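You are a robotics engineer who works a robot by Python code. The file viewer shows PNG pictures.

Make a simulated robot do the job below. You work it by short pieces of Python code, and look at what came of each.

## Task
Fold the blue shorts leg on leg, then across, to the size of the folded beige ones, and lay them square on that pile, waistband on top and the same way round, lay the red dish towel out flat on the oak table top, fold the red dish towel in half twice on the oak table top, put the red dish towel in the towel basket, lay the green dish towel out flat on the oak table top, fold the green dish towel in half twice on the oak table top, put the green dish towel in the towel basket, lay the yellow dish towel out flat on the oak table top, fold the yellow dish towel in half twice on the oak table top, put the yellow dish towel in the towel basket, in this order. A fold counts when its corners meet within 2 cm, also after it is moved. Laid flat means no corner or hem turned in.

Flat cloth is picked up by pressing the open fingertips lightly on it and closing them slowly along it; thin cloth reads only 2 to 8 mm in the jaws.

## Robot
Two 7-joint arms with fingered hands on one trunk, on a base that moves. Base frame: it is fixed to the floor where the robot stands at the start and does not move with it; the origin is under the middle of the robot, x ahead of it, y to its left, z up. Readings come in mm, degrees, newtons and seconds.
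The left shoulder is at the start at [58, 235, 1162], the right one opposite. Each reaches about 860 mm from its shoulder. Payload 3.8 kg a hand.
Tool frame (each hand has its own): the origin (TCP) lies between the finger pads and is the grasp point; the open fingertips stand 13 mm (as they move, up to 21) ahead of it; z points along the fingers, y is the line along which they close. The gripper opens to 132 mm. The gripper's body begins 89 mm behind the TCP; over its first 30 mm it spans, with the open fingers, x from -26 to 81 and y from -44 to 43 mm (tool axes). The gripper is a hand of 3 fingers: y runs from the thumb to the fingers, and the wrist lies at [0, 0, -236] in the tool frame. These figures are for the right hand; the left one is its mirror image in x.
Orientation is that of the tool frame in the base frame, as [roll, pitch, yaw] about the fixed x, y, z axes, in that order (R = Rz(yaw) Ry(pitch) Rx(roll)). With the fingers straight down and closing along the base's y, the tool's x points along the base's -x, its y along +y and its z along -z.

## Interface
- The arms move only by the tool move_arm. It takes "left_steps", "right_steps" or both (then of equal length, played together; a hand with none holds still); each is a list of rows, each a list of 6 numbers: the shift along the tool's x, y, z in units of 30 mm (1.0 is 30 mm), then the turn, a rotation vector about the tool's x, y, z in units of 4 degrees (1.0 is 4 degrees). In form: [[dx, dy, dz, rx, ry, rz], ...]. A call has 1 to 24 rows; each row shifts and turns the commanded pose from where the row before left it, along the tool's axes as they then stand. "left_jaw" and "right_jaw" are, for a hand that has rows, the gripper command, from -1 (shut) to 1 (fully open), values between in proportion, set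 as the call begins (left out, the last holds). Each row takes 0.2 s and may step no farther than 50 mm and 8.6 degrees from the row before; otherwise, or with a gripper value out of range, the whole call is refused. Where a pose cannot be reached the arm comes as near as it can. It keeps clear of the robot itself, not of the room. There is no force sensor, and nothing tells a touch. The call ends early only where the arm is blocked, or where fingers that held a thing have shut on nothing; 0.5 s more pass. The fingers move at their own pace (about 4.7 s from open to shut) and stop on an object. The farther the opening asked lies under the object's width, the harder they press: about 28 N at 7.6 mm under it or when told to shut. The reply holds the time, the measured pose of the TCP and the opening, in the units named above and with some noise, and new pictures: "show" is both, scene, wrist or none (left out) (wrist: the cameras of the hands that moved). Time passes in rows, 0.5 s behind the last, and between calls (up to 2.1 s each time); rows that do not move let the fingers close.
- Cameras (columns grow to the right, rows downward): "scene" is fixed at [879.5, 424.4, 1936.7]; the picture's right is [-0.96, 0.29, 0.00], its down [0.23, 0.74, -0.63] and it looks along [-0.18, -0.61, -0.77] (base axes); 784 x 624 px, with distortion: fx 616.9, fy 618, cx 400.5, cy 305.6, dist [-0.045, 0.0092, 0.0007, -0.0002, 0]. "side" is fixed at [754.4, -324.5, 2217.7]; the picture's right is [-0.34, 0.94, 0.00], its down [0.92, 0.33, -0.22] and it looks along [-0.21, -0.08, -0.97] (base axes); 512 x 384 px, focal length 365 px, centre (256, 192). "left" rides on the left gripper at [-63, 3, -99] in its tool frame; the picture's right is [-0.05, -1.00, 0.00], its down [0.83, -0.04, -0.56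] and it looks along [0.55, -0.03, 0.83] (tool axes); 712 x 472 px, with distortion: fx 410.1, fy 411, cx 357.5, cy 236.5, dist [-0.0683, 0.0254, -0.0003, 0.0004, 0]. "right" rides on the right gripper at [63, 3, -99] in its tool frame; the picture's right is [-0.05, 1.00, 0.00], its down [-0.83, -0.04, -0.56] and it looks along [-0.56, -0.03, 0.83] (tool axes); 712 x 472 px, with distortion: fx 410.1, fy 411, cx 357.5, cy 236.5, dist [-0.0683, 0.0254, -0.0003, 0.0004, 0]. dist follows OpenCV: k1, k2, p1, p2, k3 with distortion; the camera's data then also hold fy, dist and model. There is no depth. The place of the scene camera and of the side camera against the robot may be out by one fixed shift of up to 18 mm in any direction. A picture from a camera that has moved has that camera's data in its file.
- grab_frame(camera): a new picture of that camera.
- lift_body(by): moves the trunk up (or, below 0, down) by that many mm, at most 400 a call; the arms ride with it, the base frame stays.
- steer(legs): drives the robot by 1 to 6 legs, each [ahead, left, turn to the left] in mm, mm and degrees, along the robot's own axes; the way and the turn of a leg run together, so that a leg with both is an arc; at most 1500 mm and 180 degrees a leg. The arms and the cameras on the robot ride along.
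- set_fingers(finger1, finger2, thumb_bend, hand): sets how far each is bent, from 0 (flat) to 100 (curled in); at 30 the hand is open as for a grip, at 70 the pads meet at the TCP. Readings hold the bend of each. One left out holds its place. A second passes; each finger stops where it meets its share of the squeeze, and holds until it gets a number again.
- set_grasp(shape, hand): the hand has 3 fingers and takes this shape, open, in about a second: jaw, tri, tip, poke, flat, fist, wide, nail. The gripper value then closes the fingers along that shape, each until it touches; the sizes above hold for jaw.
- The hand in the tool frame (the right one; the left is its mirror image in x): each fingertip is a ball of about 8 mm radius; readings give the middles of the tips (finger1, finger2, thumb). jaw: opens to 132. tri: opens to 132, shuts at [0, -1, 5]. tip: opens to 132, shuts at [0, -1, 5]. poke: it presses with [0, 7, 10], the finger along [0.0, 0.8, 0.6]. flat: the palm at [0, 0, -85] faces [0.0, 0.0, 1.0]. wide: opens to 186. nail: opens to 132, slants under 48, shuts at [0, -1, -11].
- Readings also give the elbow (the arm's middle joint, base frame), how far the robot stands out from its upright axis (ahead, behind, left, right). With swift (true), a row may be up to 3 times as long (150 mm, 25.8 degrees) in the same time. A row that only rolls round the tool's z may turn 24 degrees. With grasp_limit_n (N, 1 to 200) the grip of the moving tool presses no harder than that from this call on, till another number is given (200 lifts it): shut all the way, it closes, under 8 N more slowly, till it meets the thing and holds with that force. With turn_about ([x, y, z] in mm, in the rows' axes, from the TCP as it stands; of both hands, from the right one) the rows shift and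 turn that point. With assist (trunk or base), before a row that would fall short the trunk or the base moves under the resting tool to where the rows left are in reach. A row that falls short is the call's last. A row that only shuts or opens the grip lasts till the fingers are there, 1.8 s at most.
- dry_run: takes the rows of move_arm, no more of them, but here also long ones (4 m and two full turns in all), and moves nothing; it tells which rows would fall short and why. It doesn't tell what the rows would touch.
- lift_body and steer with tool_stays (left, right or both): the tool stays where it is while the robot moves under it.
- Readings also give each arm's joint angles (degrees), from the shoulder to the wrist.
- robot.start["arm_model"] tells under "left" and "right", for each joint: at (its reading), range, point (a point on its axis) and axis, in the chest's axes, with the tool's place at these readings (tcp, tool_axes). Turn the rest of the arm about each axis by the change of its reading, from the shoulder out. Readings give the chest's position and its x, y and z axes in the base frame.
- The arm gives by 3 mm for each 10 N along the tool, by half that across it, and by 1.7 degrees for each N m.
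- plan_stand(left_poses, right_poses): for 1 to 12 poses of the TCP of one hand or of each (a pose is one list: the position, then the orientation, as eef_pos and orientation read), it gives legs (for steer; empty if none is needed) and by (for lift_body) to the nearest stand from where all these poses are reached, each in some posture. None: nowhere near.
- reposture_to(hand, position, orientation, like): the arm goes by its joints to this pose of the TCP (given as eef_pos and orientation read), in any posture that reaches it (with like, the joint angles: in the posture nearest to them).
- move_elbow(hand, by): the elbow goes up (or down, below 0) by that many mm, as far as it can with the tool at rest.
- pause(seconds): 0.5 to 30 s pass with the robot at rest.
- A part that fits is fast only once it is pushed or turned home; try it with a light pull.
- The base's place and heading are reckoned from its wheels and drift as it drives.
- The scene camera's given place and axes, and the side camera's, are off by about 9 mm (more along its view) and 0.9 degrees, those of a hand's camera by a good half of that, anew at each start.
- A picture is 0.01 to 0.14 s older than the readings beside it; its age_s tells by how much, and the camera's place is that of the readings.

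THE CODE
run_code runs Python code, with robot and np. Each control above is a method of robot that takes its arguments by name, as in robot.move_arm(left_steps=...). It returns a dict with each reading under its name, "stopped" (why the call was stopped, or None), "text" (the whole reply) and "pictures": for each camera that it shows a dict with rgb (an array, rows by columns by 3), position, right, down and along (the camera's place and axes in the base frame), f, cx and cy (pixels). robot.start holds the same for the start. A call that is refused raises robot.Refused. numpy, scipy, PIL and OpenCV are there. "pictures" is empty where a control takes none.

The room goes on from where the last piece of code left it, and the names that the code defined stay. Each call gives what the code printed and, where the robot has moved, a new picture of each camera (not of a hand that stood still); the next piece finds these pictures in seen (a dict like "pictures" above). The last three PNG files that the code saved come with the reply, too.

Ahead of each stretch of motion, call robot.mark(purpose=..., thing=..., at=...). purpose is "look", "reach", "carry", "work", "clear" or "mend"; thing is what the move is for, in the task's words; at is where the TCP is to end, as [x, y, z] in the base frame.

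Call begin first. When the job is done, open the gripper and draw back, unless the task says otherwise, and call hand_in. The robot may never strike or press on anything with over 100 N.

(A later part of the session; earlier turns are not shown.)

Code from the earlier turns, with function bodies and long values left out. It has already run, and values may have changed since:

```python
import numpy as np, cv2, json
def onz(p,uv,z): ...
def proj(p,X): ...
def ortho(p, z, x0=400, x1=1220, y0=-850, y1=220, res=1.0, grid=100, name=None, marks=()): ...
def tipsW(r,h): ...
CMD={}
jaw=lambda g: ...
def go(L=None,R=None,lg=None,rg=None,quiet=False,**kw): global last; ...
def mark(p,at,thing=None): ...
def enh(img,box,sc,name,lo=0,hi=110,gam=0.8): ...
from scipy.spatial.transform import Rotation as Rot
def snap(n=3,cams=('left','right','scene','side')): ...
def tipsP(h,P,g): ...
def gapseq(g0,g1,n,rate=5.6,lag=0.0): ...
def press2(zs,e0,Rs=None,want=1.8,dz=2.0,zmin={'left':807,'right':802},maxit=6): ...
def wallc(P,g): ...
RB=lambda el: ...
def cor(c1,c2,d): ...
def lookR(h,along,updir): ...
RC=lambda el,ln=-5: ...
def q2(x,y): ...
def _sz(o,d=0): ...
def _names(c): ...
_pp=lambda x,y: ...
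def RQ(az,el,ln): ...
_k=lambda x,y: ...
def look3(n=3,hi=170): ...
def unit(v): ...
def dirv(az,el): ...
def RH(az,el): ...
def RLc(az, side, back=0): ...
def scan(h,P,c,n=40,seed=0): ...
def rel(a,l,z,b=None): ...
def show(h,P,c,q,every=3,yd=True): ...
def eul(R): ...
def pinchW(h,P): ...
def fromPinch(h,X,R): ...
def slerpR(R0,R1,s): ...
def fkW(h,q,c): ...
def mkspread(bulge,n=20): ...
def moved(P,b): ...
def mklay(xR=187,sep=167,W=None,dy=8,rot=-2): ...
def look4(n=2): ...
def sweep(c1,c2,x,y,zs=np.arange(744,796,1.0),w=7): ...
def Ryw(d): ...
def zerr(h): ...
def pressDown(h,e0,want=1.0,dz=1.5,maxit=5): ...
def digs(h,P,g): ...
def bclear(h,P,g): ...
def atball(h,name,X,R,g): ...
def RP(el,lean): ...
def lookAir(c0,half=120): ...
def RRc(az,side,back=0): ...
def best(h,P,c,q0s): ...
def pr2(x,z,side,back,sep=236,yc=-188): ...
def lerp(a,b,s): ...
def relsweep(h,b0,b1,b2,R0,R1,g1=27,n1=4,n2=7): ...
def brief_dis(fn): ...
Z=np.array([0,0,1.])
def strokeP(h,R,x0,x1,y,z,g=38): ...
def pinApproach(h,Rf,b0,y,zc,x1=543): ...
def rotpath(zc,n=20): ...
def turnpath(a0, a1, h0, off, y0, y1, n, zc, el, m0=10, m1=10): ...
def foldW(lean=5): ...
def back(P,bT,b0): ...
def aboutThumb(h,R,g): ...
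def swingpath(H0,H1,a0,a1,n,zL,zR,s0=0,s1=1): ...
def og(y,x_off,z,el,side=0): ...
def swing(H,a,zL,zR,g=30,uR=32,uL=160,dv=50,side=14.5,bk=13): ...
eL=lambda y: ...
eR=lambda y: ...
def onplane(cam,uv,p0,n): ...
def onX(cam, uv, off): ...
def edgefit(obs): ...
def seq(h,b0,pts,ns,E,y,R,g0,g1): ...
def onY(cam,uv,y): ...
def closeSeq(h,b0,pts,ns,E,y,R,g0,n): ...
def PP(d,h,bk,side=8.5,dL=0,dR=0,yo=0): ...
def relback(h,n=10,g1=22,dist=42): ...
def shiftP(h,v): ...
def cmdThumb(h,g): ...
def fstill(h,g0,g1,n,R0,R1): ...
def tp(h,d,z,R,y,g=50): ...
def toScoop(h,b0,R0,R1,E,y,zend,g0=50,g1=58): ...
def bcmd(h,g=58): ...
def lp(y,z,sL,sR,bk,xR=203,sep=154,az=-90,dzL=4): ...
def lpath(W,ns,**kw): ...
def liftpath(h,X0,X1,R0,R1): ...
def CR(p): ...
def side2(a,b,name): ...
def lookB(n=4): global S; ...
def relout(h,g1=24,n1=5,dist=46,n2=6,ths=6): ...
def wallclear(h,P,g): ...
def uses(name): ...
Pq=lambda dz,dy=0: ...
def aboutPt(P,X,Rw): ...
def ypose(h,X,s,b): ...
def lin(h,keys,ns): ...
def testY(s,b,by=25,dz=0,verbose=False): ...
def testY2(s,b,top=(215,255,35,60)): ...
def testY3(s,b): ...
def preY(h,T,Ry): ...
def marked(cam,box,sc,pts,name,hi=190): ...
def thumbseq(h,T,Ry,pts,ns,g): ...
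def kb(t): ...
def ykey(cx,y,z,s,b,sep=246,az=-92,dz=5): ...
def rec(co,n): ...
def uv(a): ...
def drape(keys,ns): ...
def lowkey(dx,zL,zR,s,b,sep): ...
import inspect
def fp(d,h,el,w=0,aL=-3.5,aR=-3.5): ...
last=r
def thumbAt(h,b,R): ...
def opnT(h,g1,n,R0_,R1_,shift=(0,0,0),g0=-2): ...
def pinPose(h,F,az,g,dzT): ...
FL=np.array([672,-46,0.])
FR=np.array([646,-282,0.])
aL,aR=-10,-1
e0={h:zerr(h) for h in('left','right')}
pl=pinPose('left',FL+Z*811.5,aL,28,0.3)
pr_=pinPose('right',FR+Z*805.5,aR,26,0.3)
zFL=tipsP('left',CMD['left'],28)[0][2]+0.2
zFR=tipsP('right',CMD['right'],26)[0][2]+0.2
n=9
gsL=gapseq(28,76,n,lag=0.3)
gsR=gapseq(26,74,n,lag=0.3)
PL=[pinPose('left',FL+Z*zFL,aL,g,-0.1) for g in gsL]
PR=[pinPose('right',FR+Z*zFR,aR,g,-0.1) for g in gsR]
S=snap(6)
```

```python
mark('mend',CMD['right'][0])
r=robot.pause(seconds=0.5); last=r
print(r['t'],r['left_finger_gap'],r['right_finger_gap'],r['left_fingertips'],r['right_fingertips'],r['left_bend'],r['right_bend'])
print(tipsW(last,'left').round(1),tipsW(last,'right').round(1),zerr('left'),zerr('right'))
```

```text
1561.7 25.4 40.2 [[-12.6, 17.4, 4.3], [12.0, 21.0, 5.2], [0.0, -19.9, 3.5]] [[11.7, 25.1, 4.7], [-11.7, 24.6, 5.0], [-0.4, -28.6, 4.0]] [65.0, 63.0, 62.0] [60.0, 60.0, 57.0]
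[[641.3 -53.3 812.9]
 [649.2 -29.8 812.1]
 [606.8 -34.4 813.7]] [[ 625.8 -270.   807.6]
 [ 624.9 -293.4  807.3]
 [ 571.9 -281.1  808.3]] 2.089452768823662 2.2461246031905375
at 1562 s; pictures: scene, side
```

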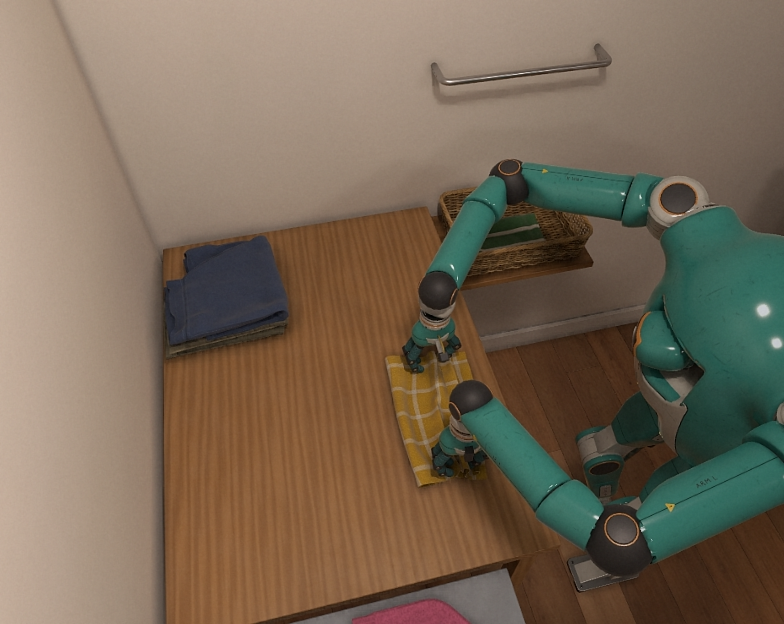

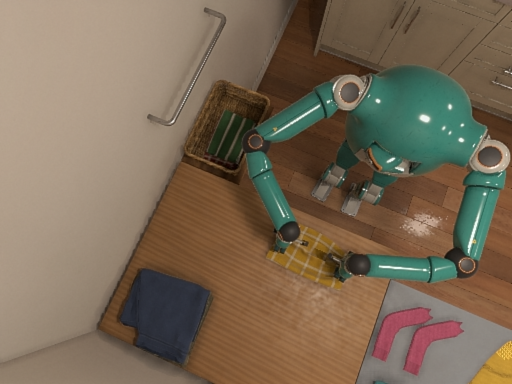

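```python
PL=[(CMD['left'][0]+Z*dz_,CMD['left'][1]) for dz_ in (0.6,1.2,1.2,1.2)]
PR=[(CMD['right'][0]+Z*dz_,CMD['right'][1]) for dz_ in (0.6,1.2,1.2,1.2)]
go(PL,PR,quiet=True)
print(last['t'],last['left_fingertips'],last['right_fingertips'])
print(tipsW(last,'left').round(1),tipsW(last,'right').round(1))
```

```text
err left [-0.1  0.4  1.2] [ 0.2 -0.1 -0.1] gap 24.2 tipz [811.8 812.4 814. ]
  err right [0.1 0.  1.3] [-0.2  0.1 -0.1] gap 40.2 tipz [807.9 807.6 808.6]
1562.5 [[-12.4, 17.3, 5.7], [12.0, 21.0, 5.2], [0.0, -19.9, 3.5]] [[11.7, 25.1, 4.7], [-11.7, 24.6, 5.0], [-0.4, -28.6, 4.0]]
[[641.2 -52.8 811.8]
 [649.1 -29.5 812.4]
 [606.7 -34.1 814. ]] [[ 626.1 -270.   807.9]
 [ 625.2 -293.4  807.6]
 [ 572.2 -281.1  808.6]]
at 1563 s; pictures: scene, side
```

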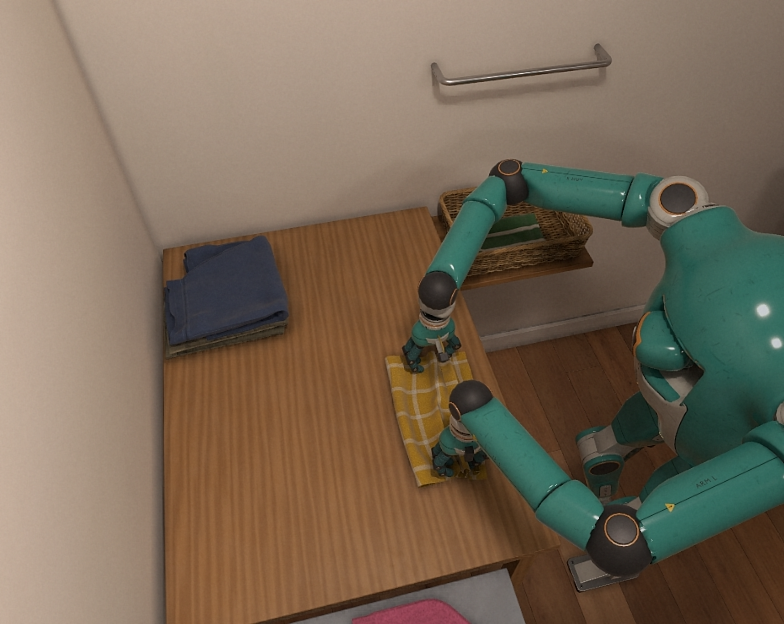

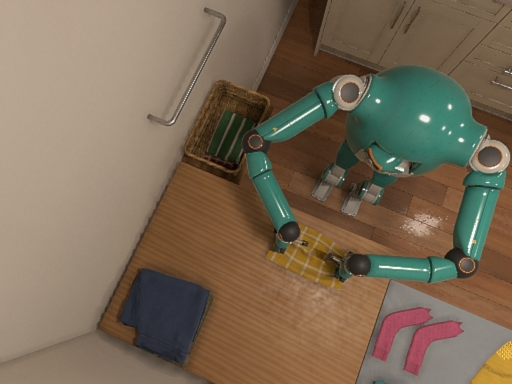

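```python
PL=[(CMD['left'][0]+Z*0.6,CMD['left'][1])]
PR=[(CMD['right'][0]+Z*0.6,CMD['right'][1])]
go(PL,PR,quiet=True)
go(PL*4,PR*4,lg=52,rg=62,quiet=True)
print(last['t'],last['left_fingertips'],last['right_fingertips'])
print(tipsW(last,'left').round(1),tipsW(last,'right').round(1))
```

```text
err left [-0.1  0.5  0.6] [ 0.2  0.  -0.1] gap 24.2 tipz [811.8 812.3 814. ]
  err right [0.2 0.  0.8] [-0.2  0.1 -0.1] gap 40.2 tipz [808.  807.7 808.7]
  err left [-0.2  0.6  0.1] [ 0.2  0.  -0.2] gap 34.7 tipz [812.7 813.  813.8]
  err right [-0.4 -0.1  1.2] [-0.2  0.2 -0.1] gap 63.6 tipz [807.3 808.2 809.4]
1564.7 [[-12.3, 25.2, 4.3], [11.8, 24.6, 4.0], [0.0, -23.2, 3.2]] [[11.7, 38.0, 5.7], [-12.0, 38.8, 4.9], [0.3, -41.9, 3.8]]
[[648.8 -54.  812.7]
 [652.5 -30.1 813. ]
 [603.4 -33.3 813.8]] [[ 638.5 -270.4  807.3]
 [ 638.9 -294.1  808.2]
 [ 558.4 -280.2  809.4]]
at 1565 s; pictures: scene, right, left, side
```

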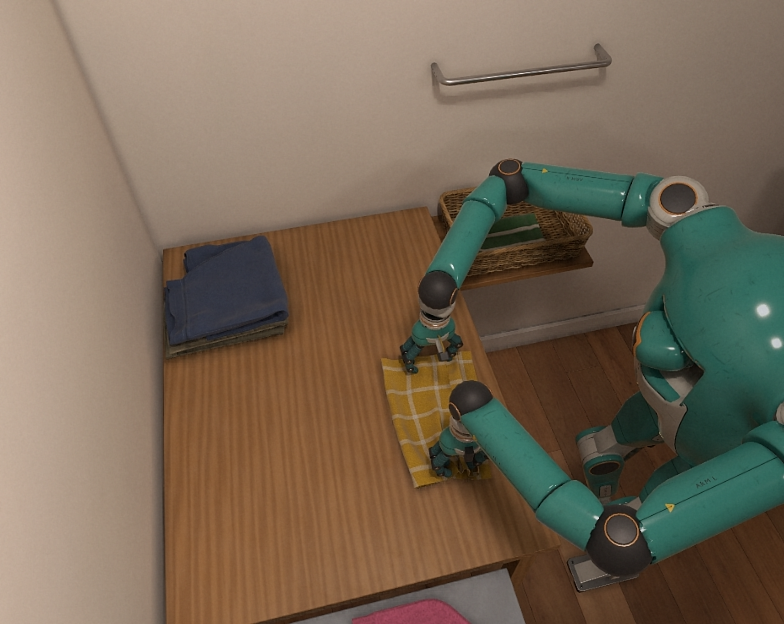

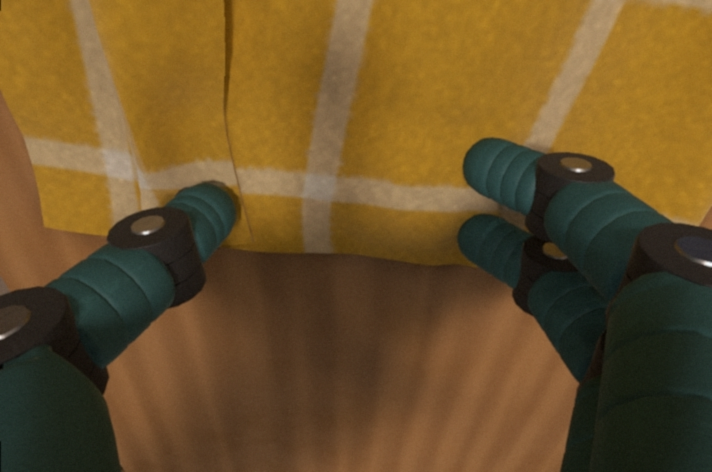

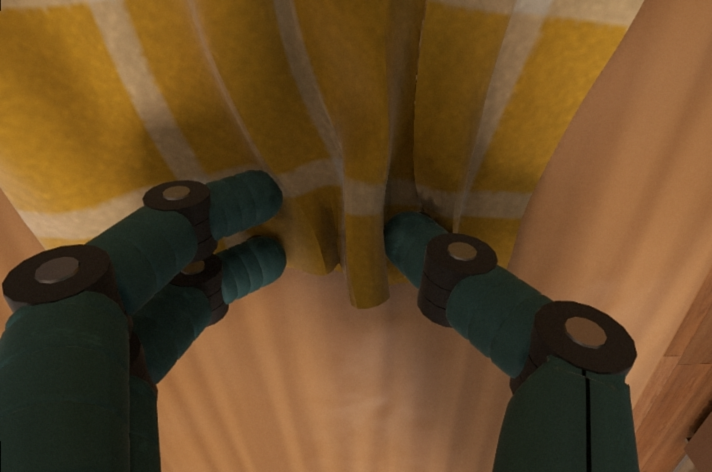

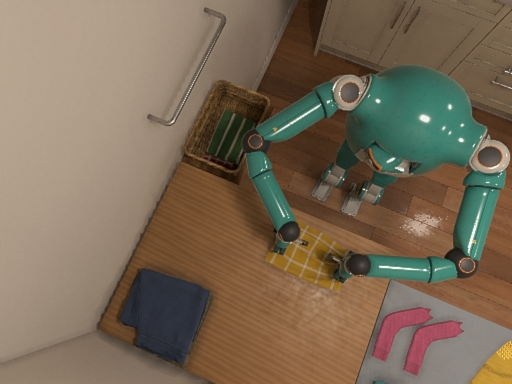

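```python
print(last['left_bend'],last['right_bend'],last['left_shape'])
S=snap(10)
enh(S['left']['rgb'],(260,100,560,330),4,'a.png',hi=110)
enh(S['right']['rgb'],(0,60,400,300),3,'b.png',hi=200)
u0=np.array(proj(S['scene'],np.array([615,-30,810.]))).ravel(); print(u0)
enh(S['scene']['rgb'],(int(u0[0]-70),int(u0[1]-70),int(u0[0]+70),int(u0[1]+40)),8,'c.png',hi=190)
```

```text
[60.0, 60.0, 60.0] [52.0, 51.0, 50.0] tip
[461.1 463. ]
at 1565 s; pictures: a.png, b.png, c.png
```

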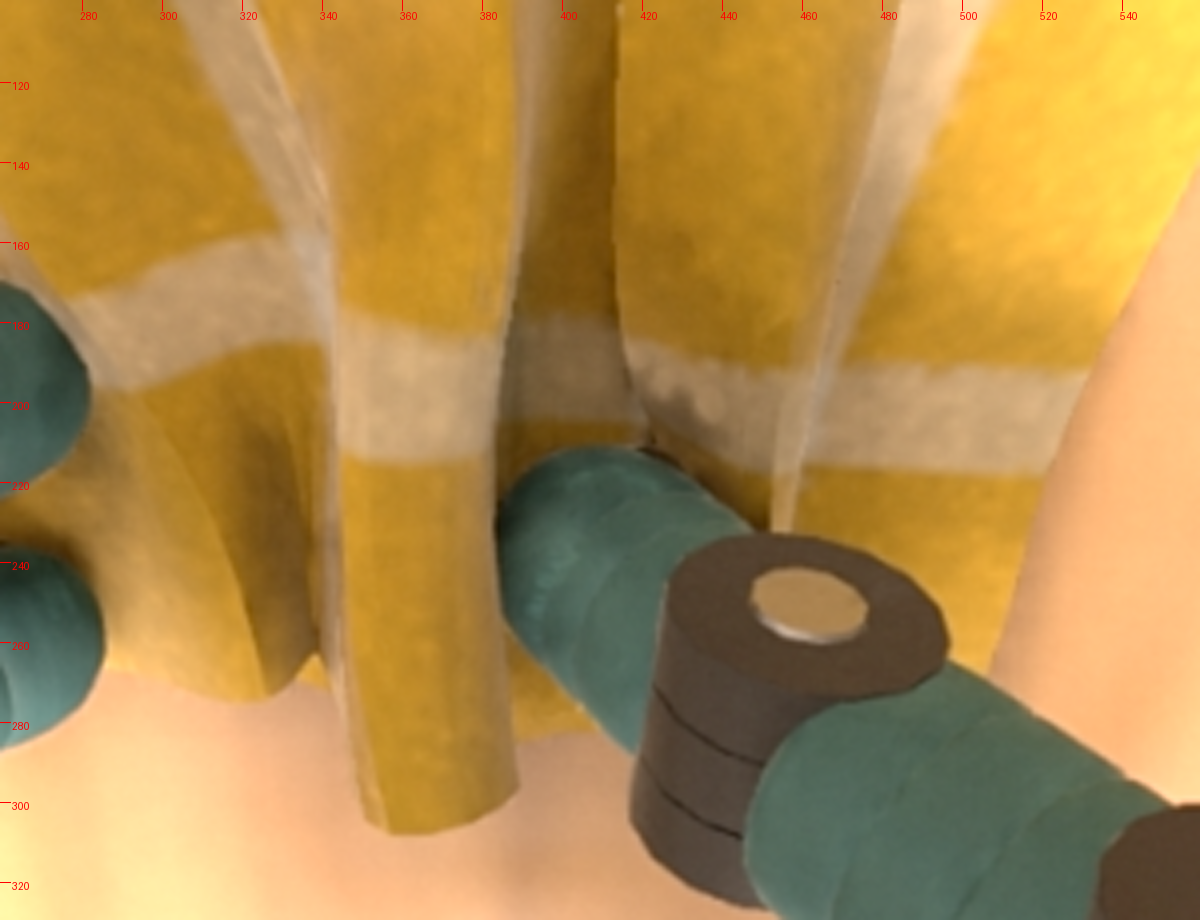

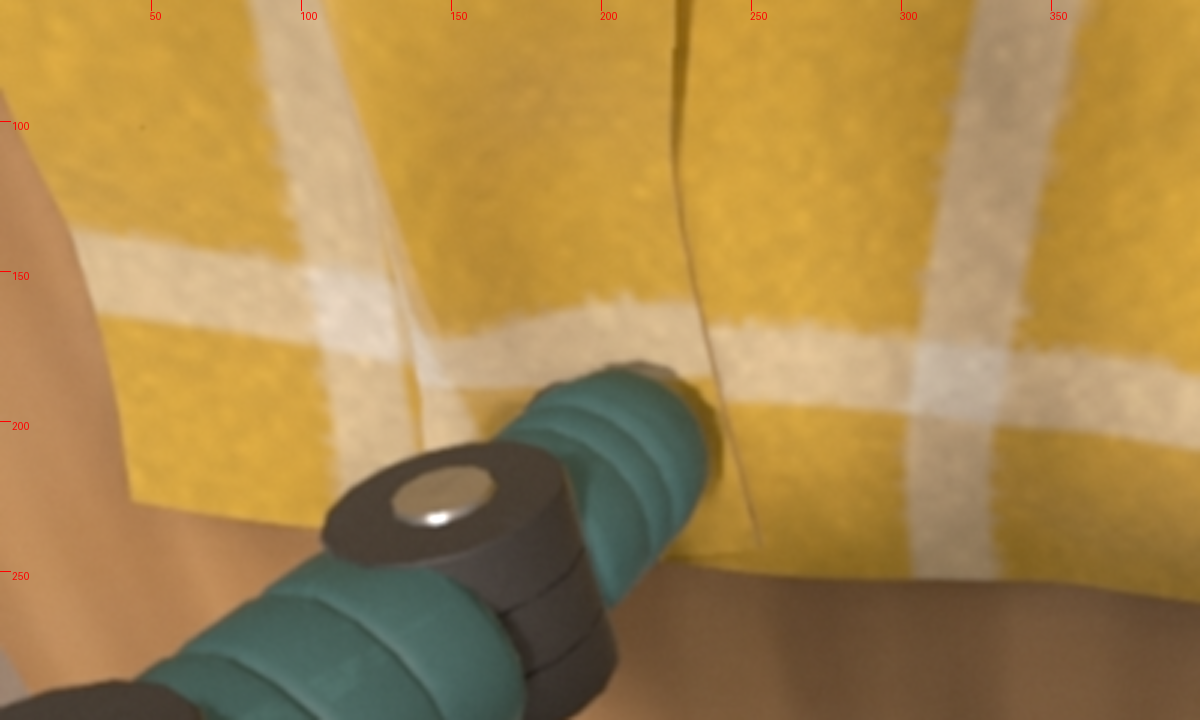

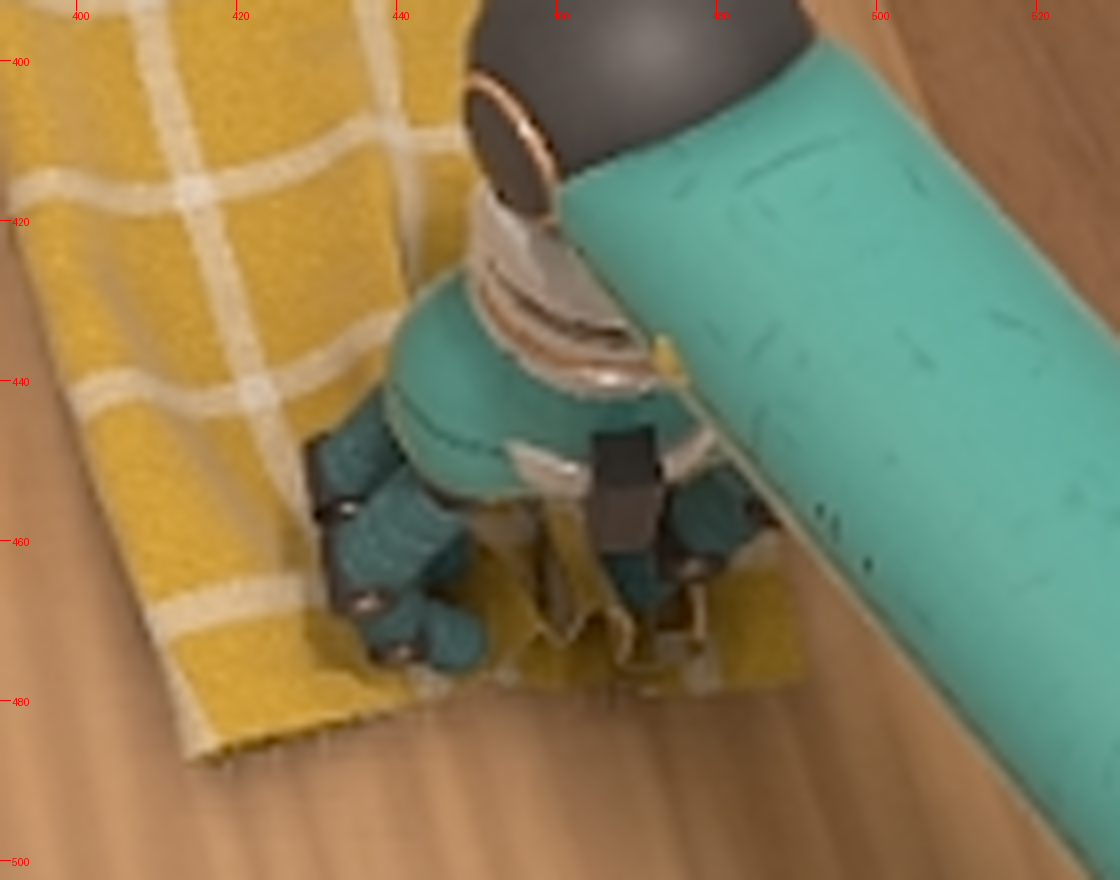

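```python
for uv_ in [(414.5,488),(443,479),(453.5,477),(460,472),(466,468),(470,478),(478.5,478),(491,478)]:
    print(uv_,onz(S['scene'],uv_,801).round(),onY(S['scene'],uv_,-8).round())
for uv_ in [(505,268),(525,205),(640,15),(456,230),(420,205),(365,308),(325,274),(338,264)]:
    print('L',uv_,onz(S['left'],uv_,806).round(),onY(S['left'],uv_,-16).round())
for uv_ in [(43,226),(122,205),(141,200),(254,243),(318,250)]:
    print('R',uv_,onz(S['right'],uv_,800).round())
_=ortho(S['side'],805,x0=480,x1=780,y0=-350,y1=50,res=0.36,grid=50,name='c.png')
_=ortho(S['left'],807,x0=510,x1=740,y0=-130,y1=20,res=0.22,grid=20,name='a.png')
_=ortho(S['scene'],802,x0=480,x1=780,y0=-350,y1=50,res=0.36,grid=50,name='b.png')
```

```text
(414.5, 488) [715. -11. 801.] [716.  -8. 808.]
(443, 479) [657. -13. 801.] [660.  -8. 813.]
(453.5, 477) [637. -11. 801.] [638.  -8. 808.]
(460, 472) [621. -17. 801.] [626.  -8. 823.]
(466, 468) [607. -21. 801.] [615.  -8. 834.]
(470, 478) [607.   0. 801.] [602.  -8. 780.]
(478.5, 478) [591.   5. 801.] [582.  -8. 767.]
(491, 478) [568.  12. 801.] [553.  -8. 748.]
L (505, 268) [572. -12. 806.] [574. -16. 811.]
L (525, 205) [567. -37. 806.] [554. -16. 773.]
L (640, 15) [544. -87. 806.] [263. -16. 351.]
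L (456, 230) [589. -30. 806.] [585. -16. 786.]
L (420, 205) [600. -41. 806.] [596. -16. 764.]
L (365, 308) [622.   0. 806.] [620. -16. 823.]
L (325, 274) [634. -17. 806.] [634. -16. 804.]
L (338, 264) [629. -21. 806.] [630. -16. 799.]
R (43, 226) [ 499. -286.  800.]
R (122, 205) [ 529. -280.  800.]
R (141, 200) [ 536. -278.  800.]
R (254, 243) [ 568. -296.  800.]
R (318, 250) [ 589. -300.  800.]
at 1565 s; pictures: c.png, a.png, b.png
```

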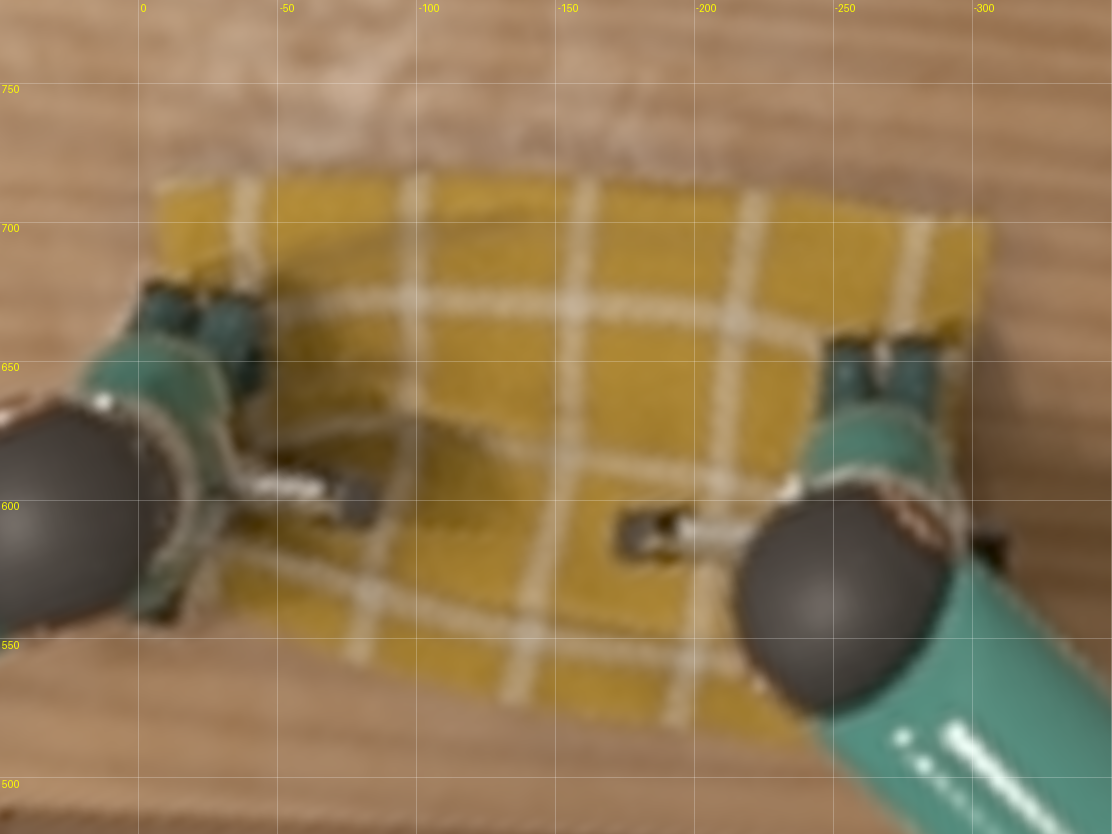

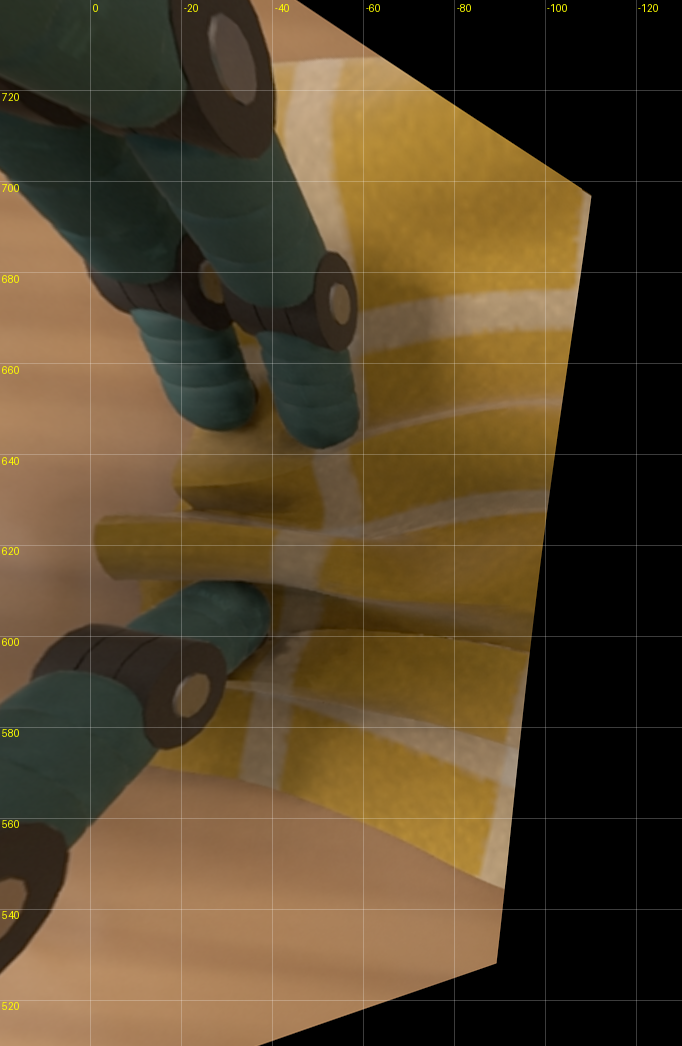

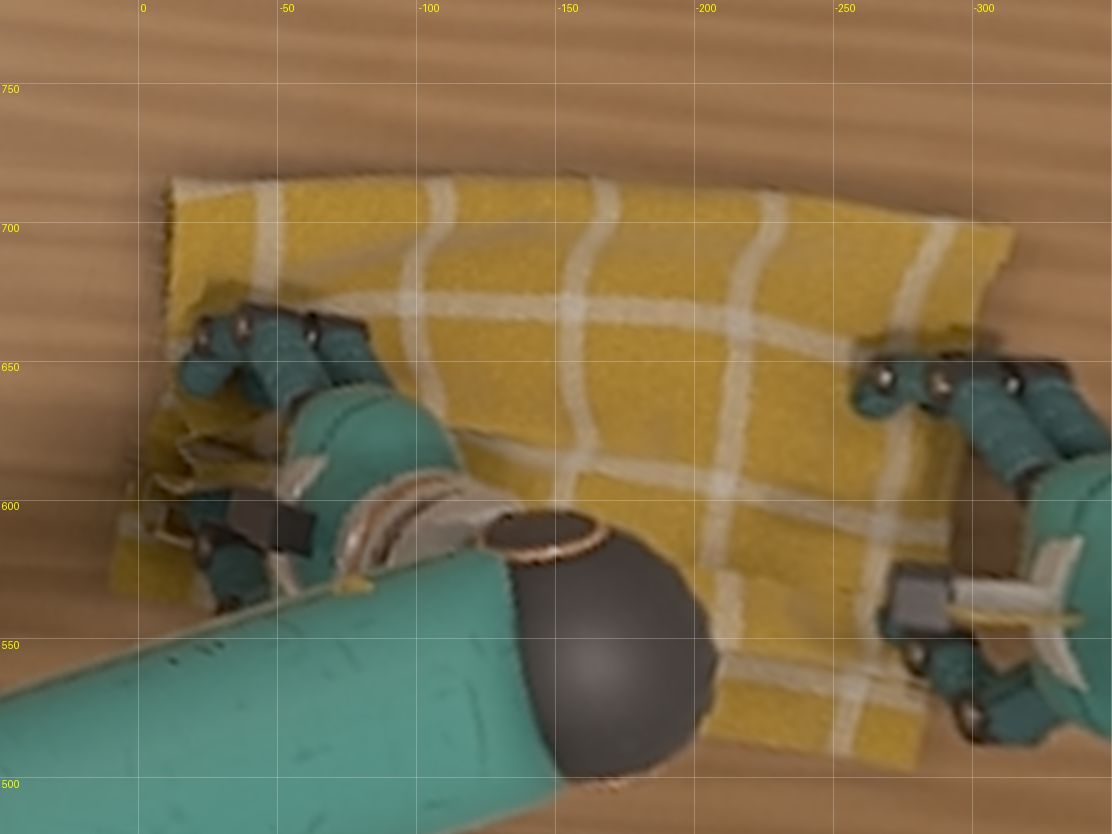

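```python
PL=[(CMD['left'][0]-Z*0.3,CMD['left'][1])]*6
go(PL,None,lg=66,quiet=True)
print(last['t'],last['left_fingertips'],last['left_bend'])
print(tipsW(last,'left').round(1))
```

```text
err left [-0.2  0.4  0.9] [ 0.2 -0.1 -0.2] gap 44.1 tipz [812.7 813.3 813.4]
1566.9 [[-12.8, 31.3, 4.8], [12.1, 31.3, 4.3], [0.0, -28.5, 4.1]] [56.0, 56.0, 58.0]
[[654.7 -55.7 812.7]
 [659.2 -31.2 813.3]
 [598.2 -32.5 813.4]]
at 1567 s; pictures: scene, left, side
```

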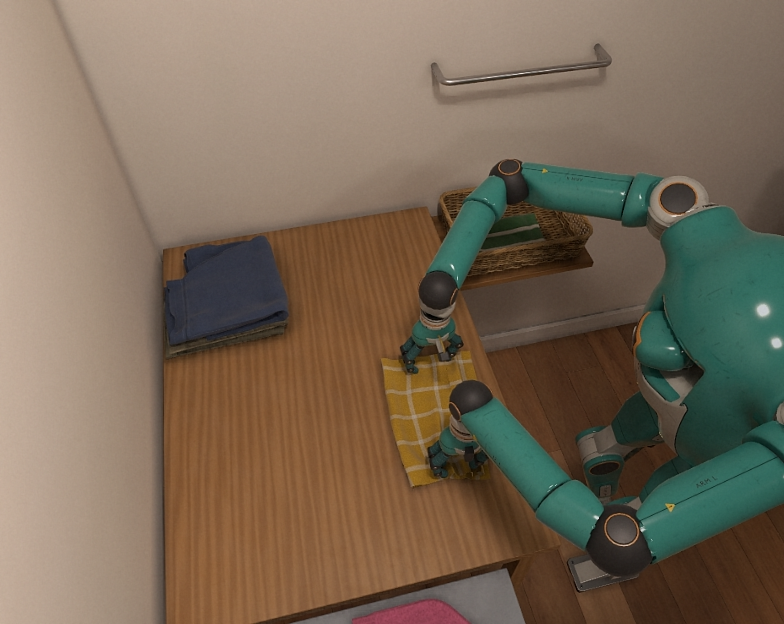

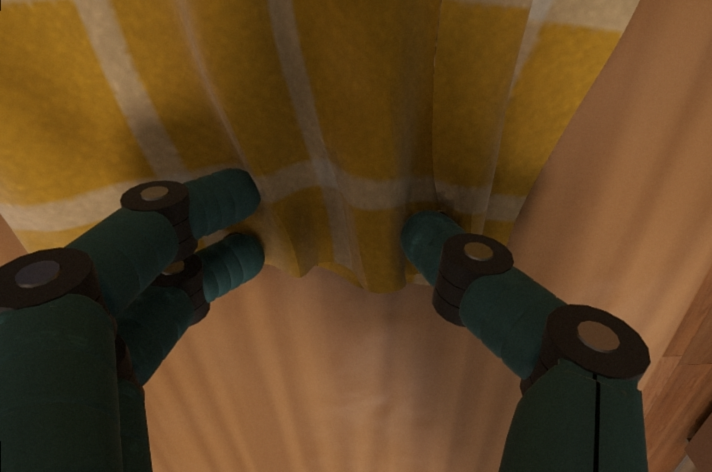

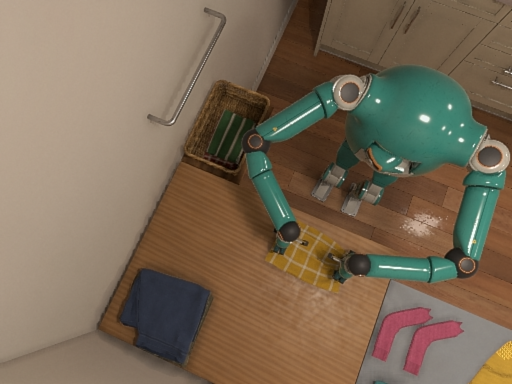

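```python
r=robot.set_fingers(thumb_bend=34,hand='left'); last=r
print(r['t'],r['stopped'],r['left_fingertips'],r['left_bend'],r['left_finger_gap'],zerr('left'))
print(tipsW(last,'left').round(1))
```

```text
1568.2 None [[-12.8, 31.3, 4.8], [11.6, 31.0, 5.1], [-0.1, -67.4, 4.8]] [56.0, 56.0, 37.0] 85.0 0.889452768823503
[[654.7 -55.6 812.7]
 [658.8 -31.6 812.4]
 [559.9 -25.6 812.7]]
at 1568 s; pictures: scene, left, side
```

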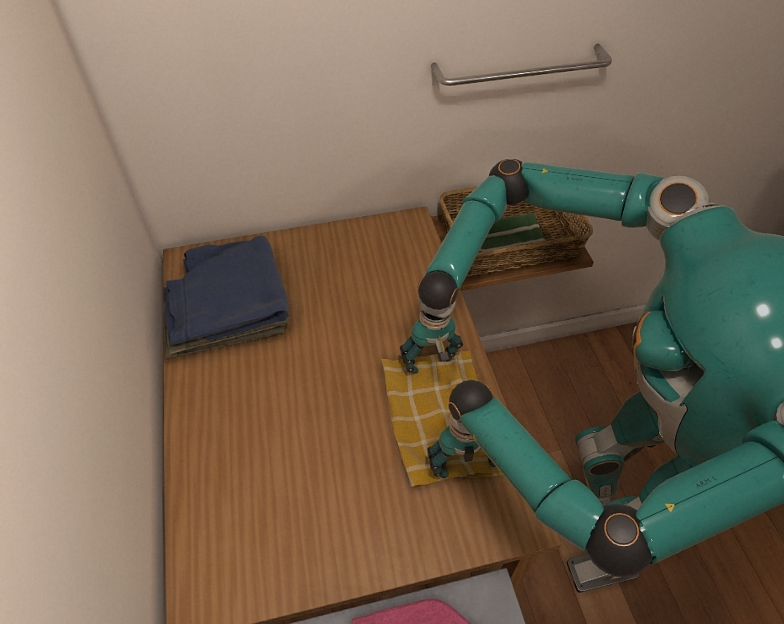

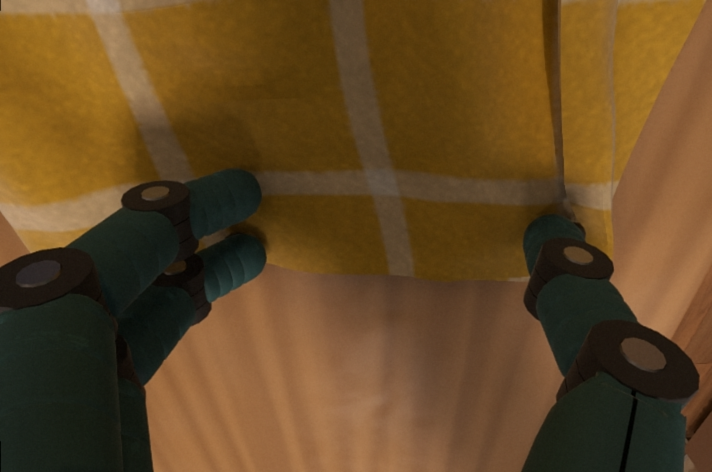

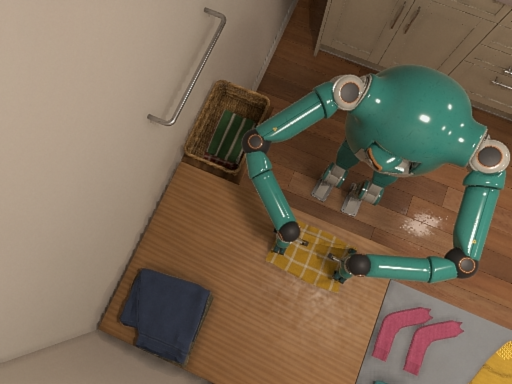

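```python
S=snap(8)
_=ortho(S['left'],807,x0=500,x1=700,y0=-120,y1=30,res=0.2,grid=20,name='a.png',marks=tipsW(last,'left'))
_=ortho(S['side'],805,x0=470,x1=770,y0=-350,y1=50,res=0.36,grid=50,name='c.png')
u0=np.array(proj(S['scene'],np.array([600,-30,810.]))).ravel(); print(u0)
enh(S['scene']['rgb'],(int(u0[0]-70),int(u0[1]-60),int(u0[0]+60),int(u0[1]+40)),8,'b.png',hi=190)
```

```text
[468.3 461. ]
at 1568 s; pictures: a.png, c.png, b.png
```

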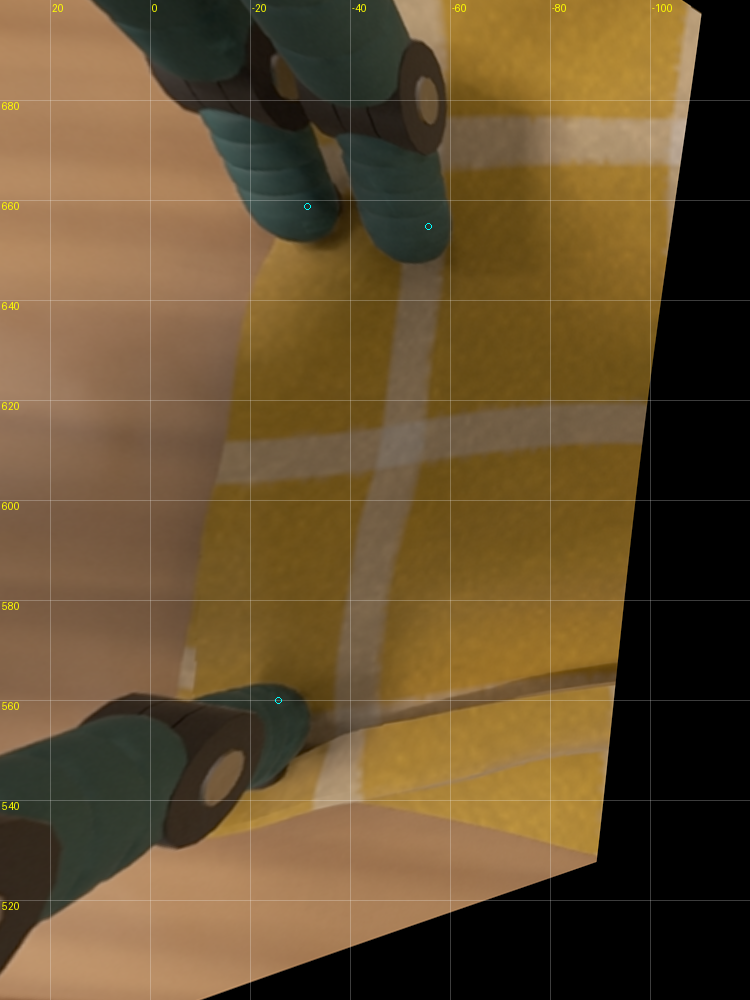

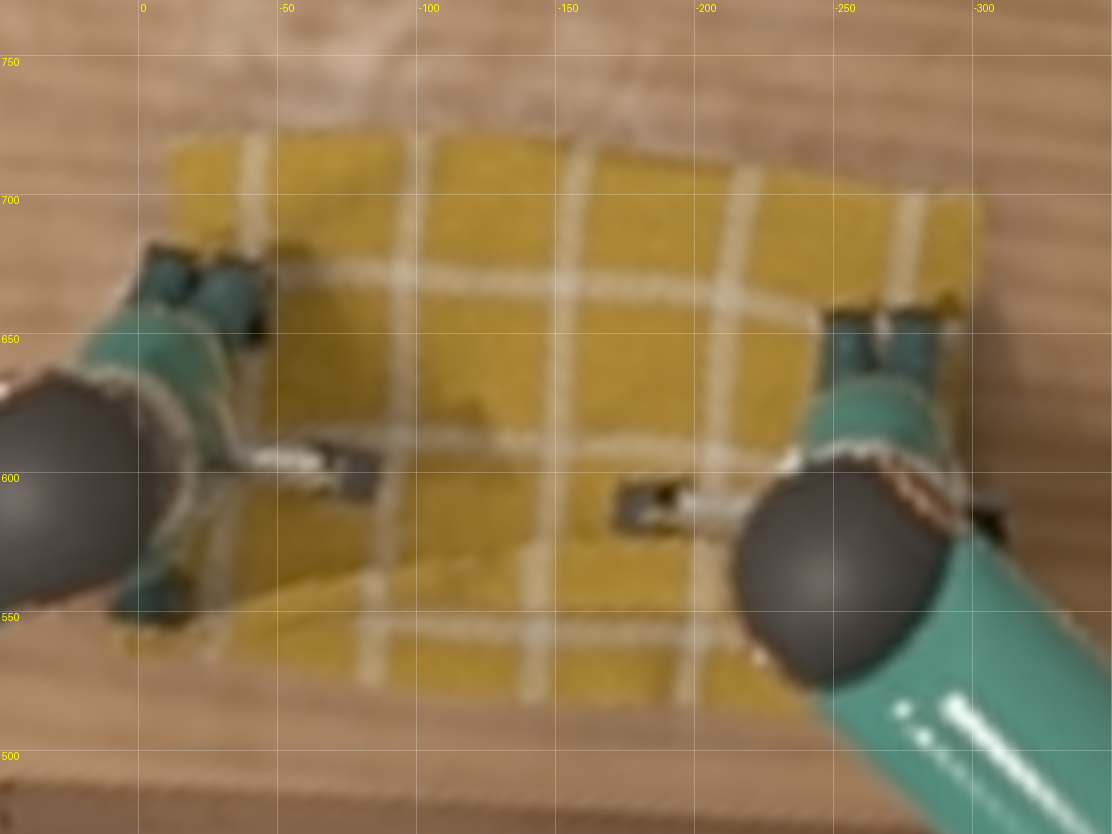

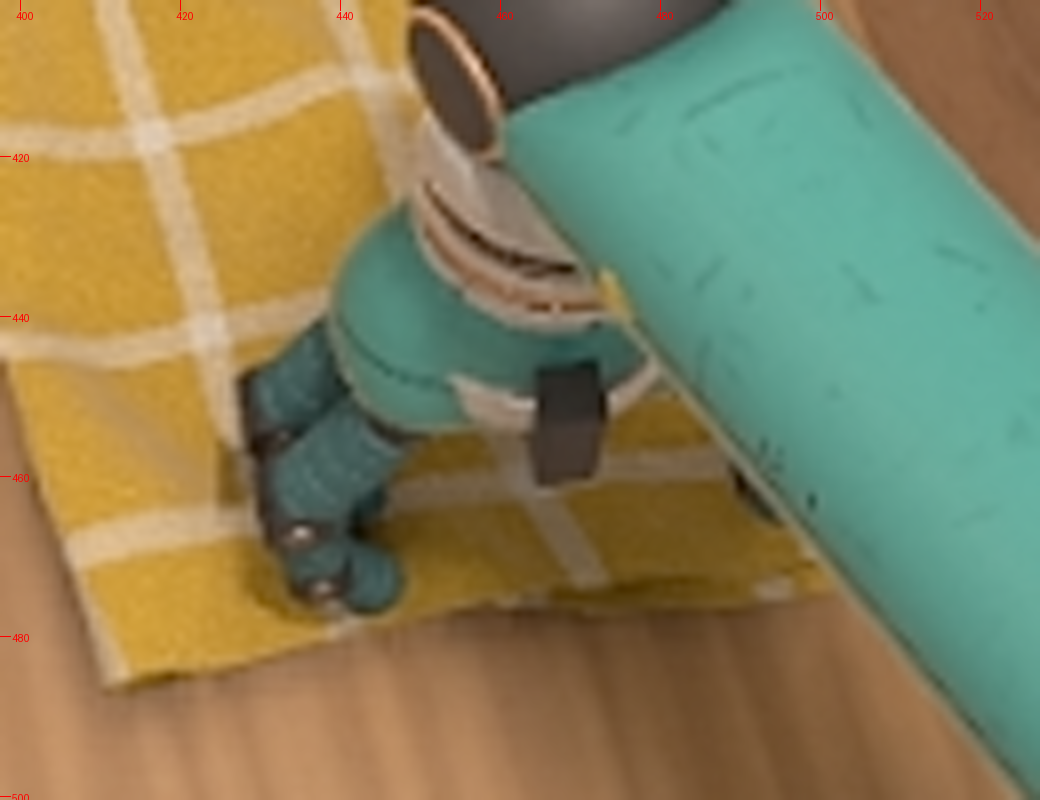

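```python
T_=tipsW(last,'right'); Fm=(T_[0]+T_[1])/2
Pn=aboutPt(CMD['right'],Fm,Rot.from_rotvec(np.radians(0.55)*np.array([0,1,0.])).as_matrix())
Pn=(Pn[0]-Z*0.9,Pn[1])
print(tipsP('right',CMD['right'],63).round(1),tipsP('right',Pn,63).round(1))
go(None,[Pn],quiet=True)
r=robot.set_fingers(thumb_bend=29,hand='right'); last=r
print(r['t'],r['stopped'],r['right_fingertips'],r['right_bend'],r['right_finger_gap'],zerr('right'))
print(tipsW(last,'right').round(1))
```

```text
[[ 640.2 -269.9  807.1]
 [ 639.7 -293.9  807.1]
 [ 560.5 -280.5  807.4]] [[ 640.2 -269.9  806.2]
 [ 639.7 -293.9  806.2]
 [ 560.5 -280.5  807.3]]
  err right [-0.3  0.   1.4] [-0.1  0.2 -0. ] gap 61.6 tipz [806.5 807.3 808.8]
1570.1 None [[11.7, 38.0, 5.7], [-12.0, 38.8, 4.9], [0.2, -59.7, 6.8]] [51.0, 51.0, 37.0] 84.2 2.2798325220236393
[[ 638.7 -269.7  807.2]
 [ 639.1 -293.4  808. ]
 [ 540.8 -279.5  807.8]]
at 1570 s; pictures: scene, right, side
```

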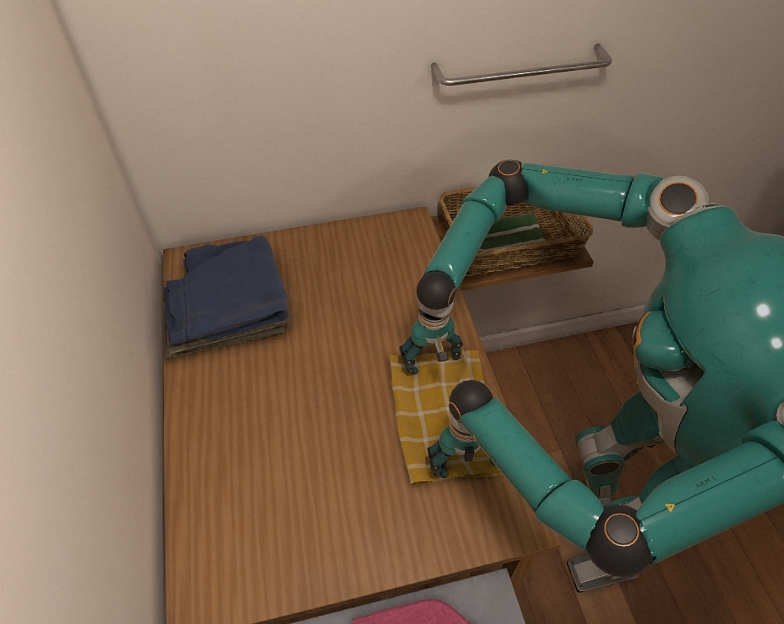

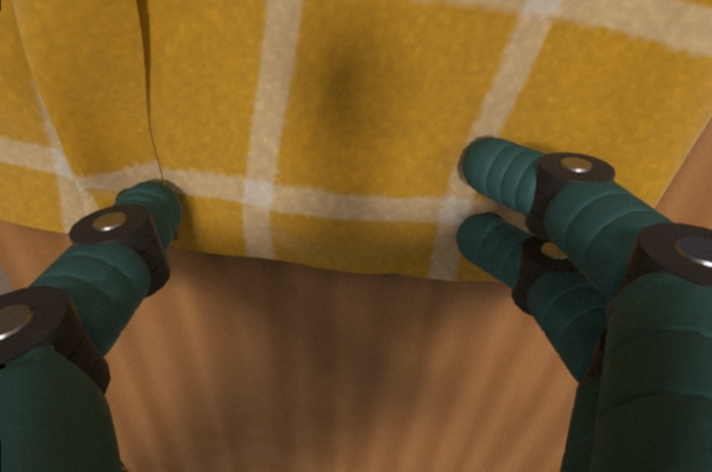

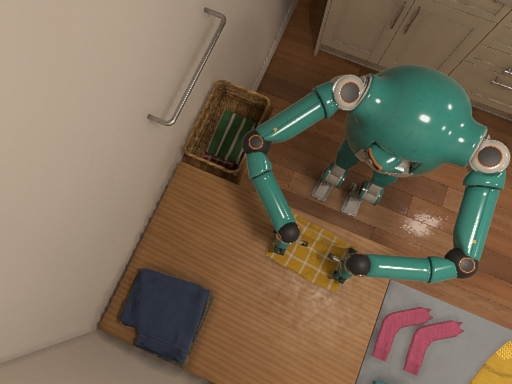

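```python
S=snap(8)
_=ortho(S['right'],801,x0=460,x1=720,y0=-330,y1=-200,res=0.25,grid=20,name='a.png',marks=tipsW(last,'right'))
_=ortho(S['side'],805,x0=450,x1=770,y0=-350,y1=50,res=0.36,grid=50,name='c.png')
_=ortho(S['left'],807,x0=500,x1=700,y0=-120,y1=30,res=0.2,grid=20,name='b.png',marks=tipsW(last,'left'))
print(last['left_fingertips'],last['left_bend'],zerr('left'))
```

```text
[[-12.8, 31.3, 4.8], [11.6, 31.0, 5.1], [0.0, -72.0, 3.8]] [56.0, 56.0, 35.0] 0.7894527688234803
at 1571 s; pictures: a.png, c.png, b.png
```

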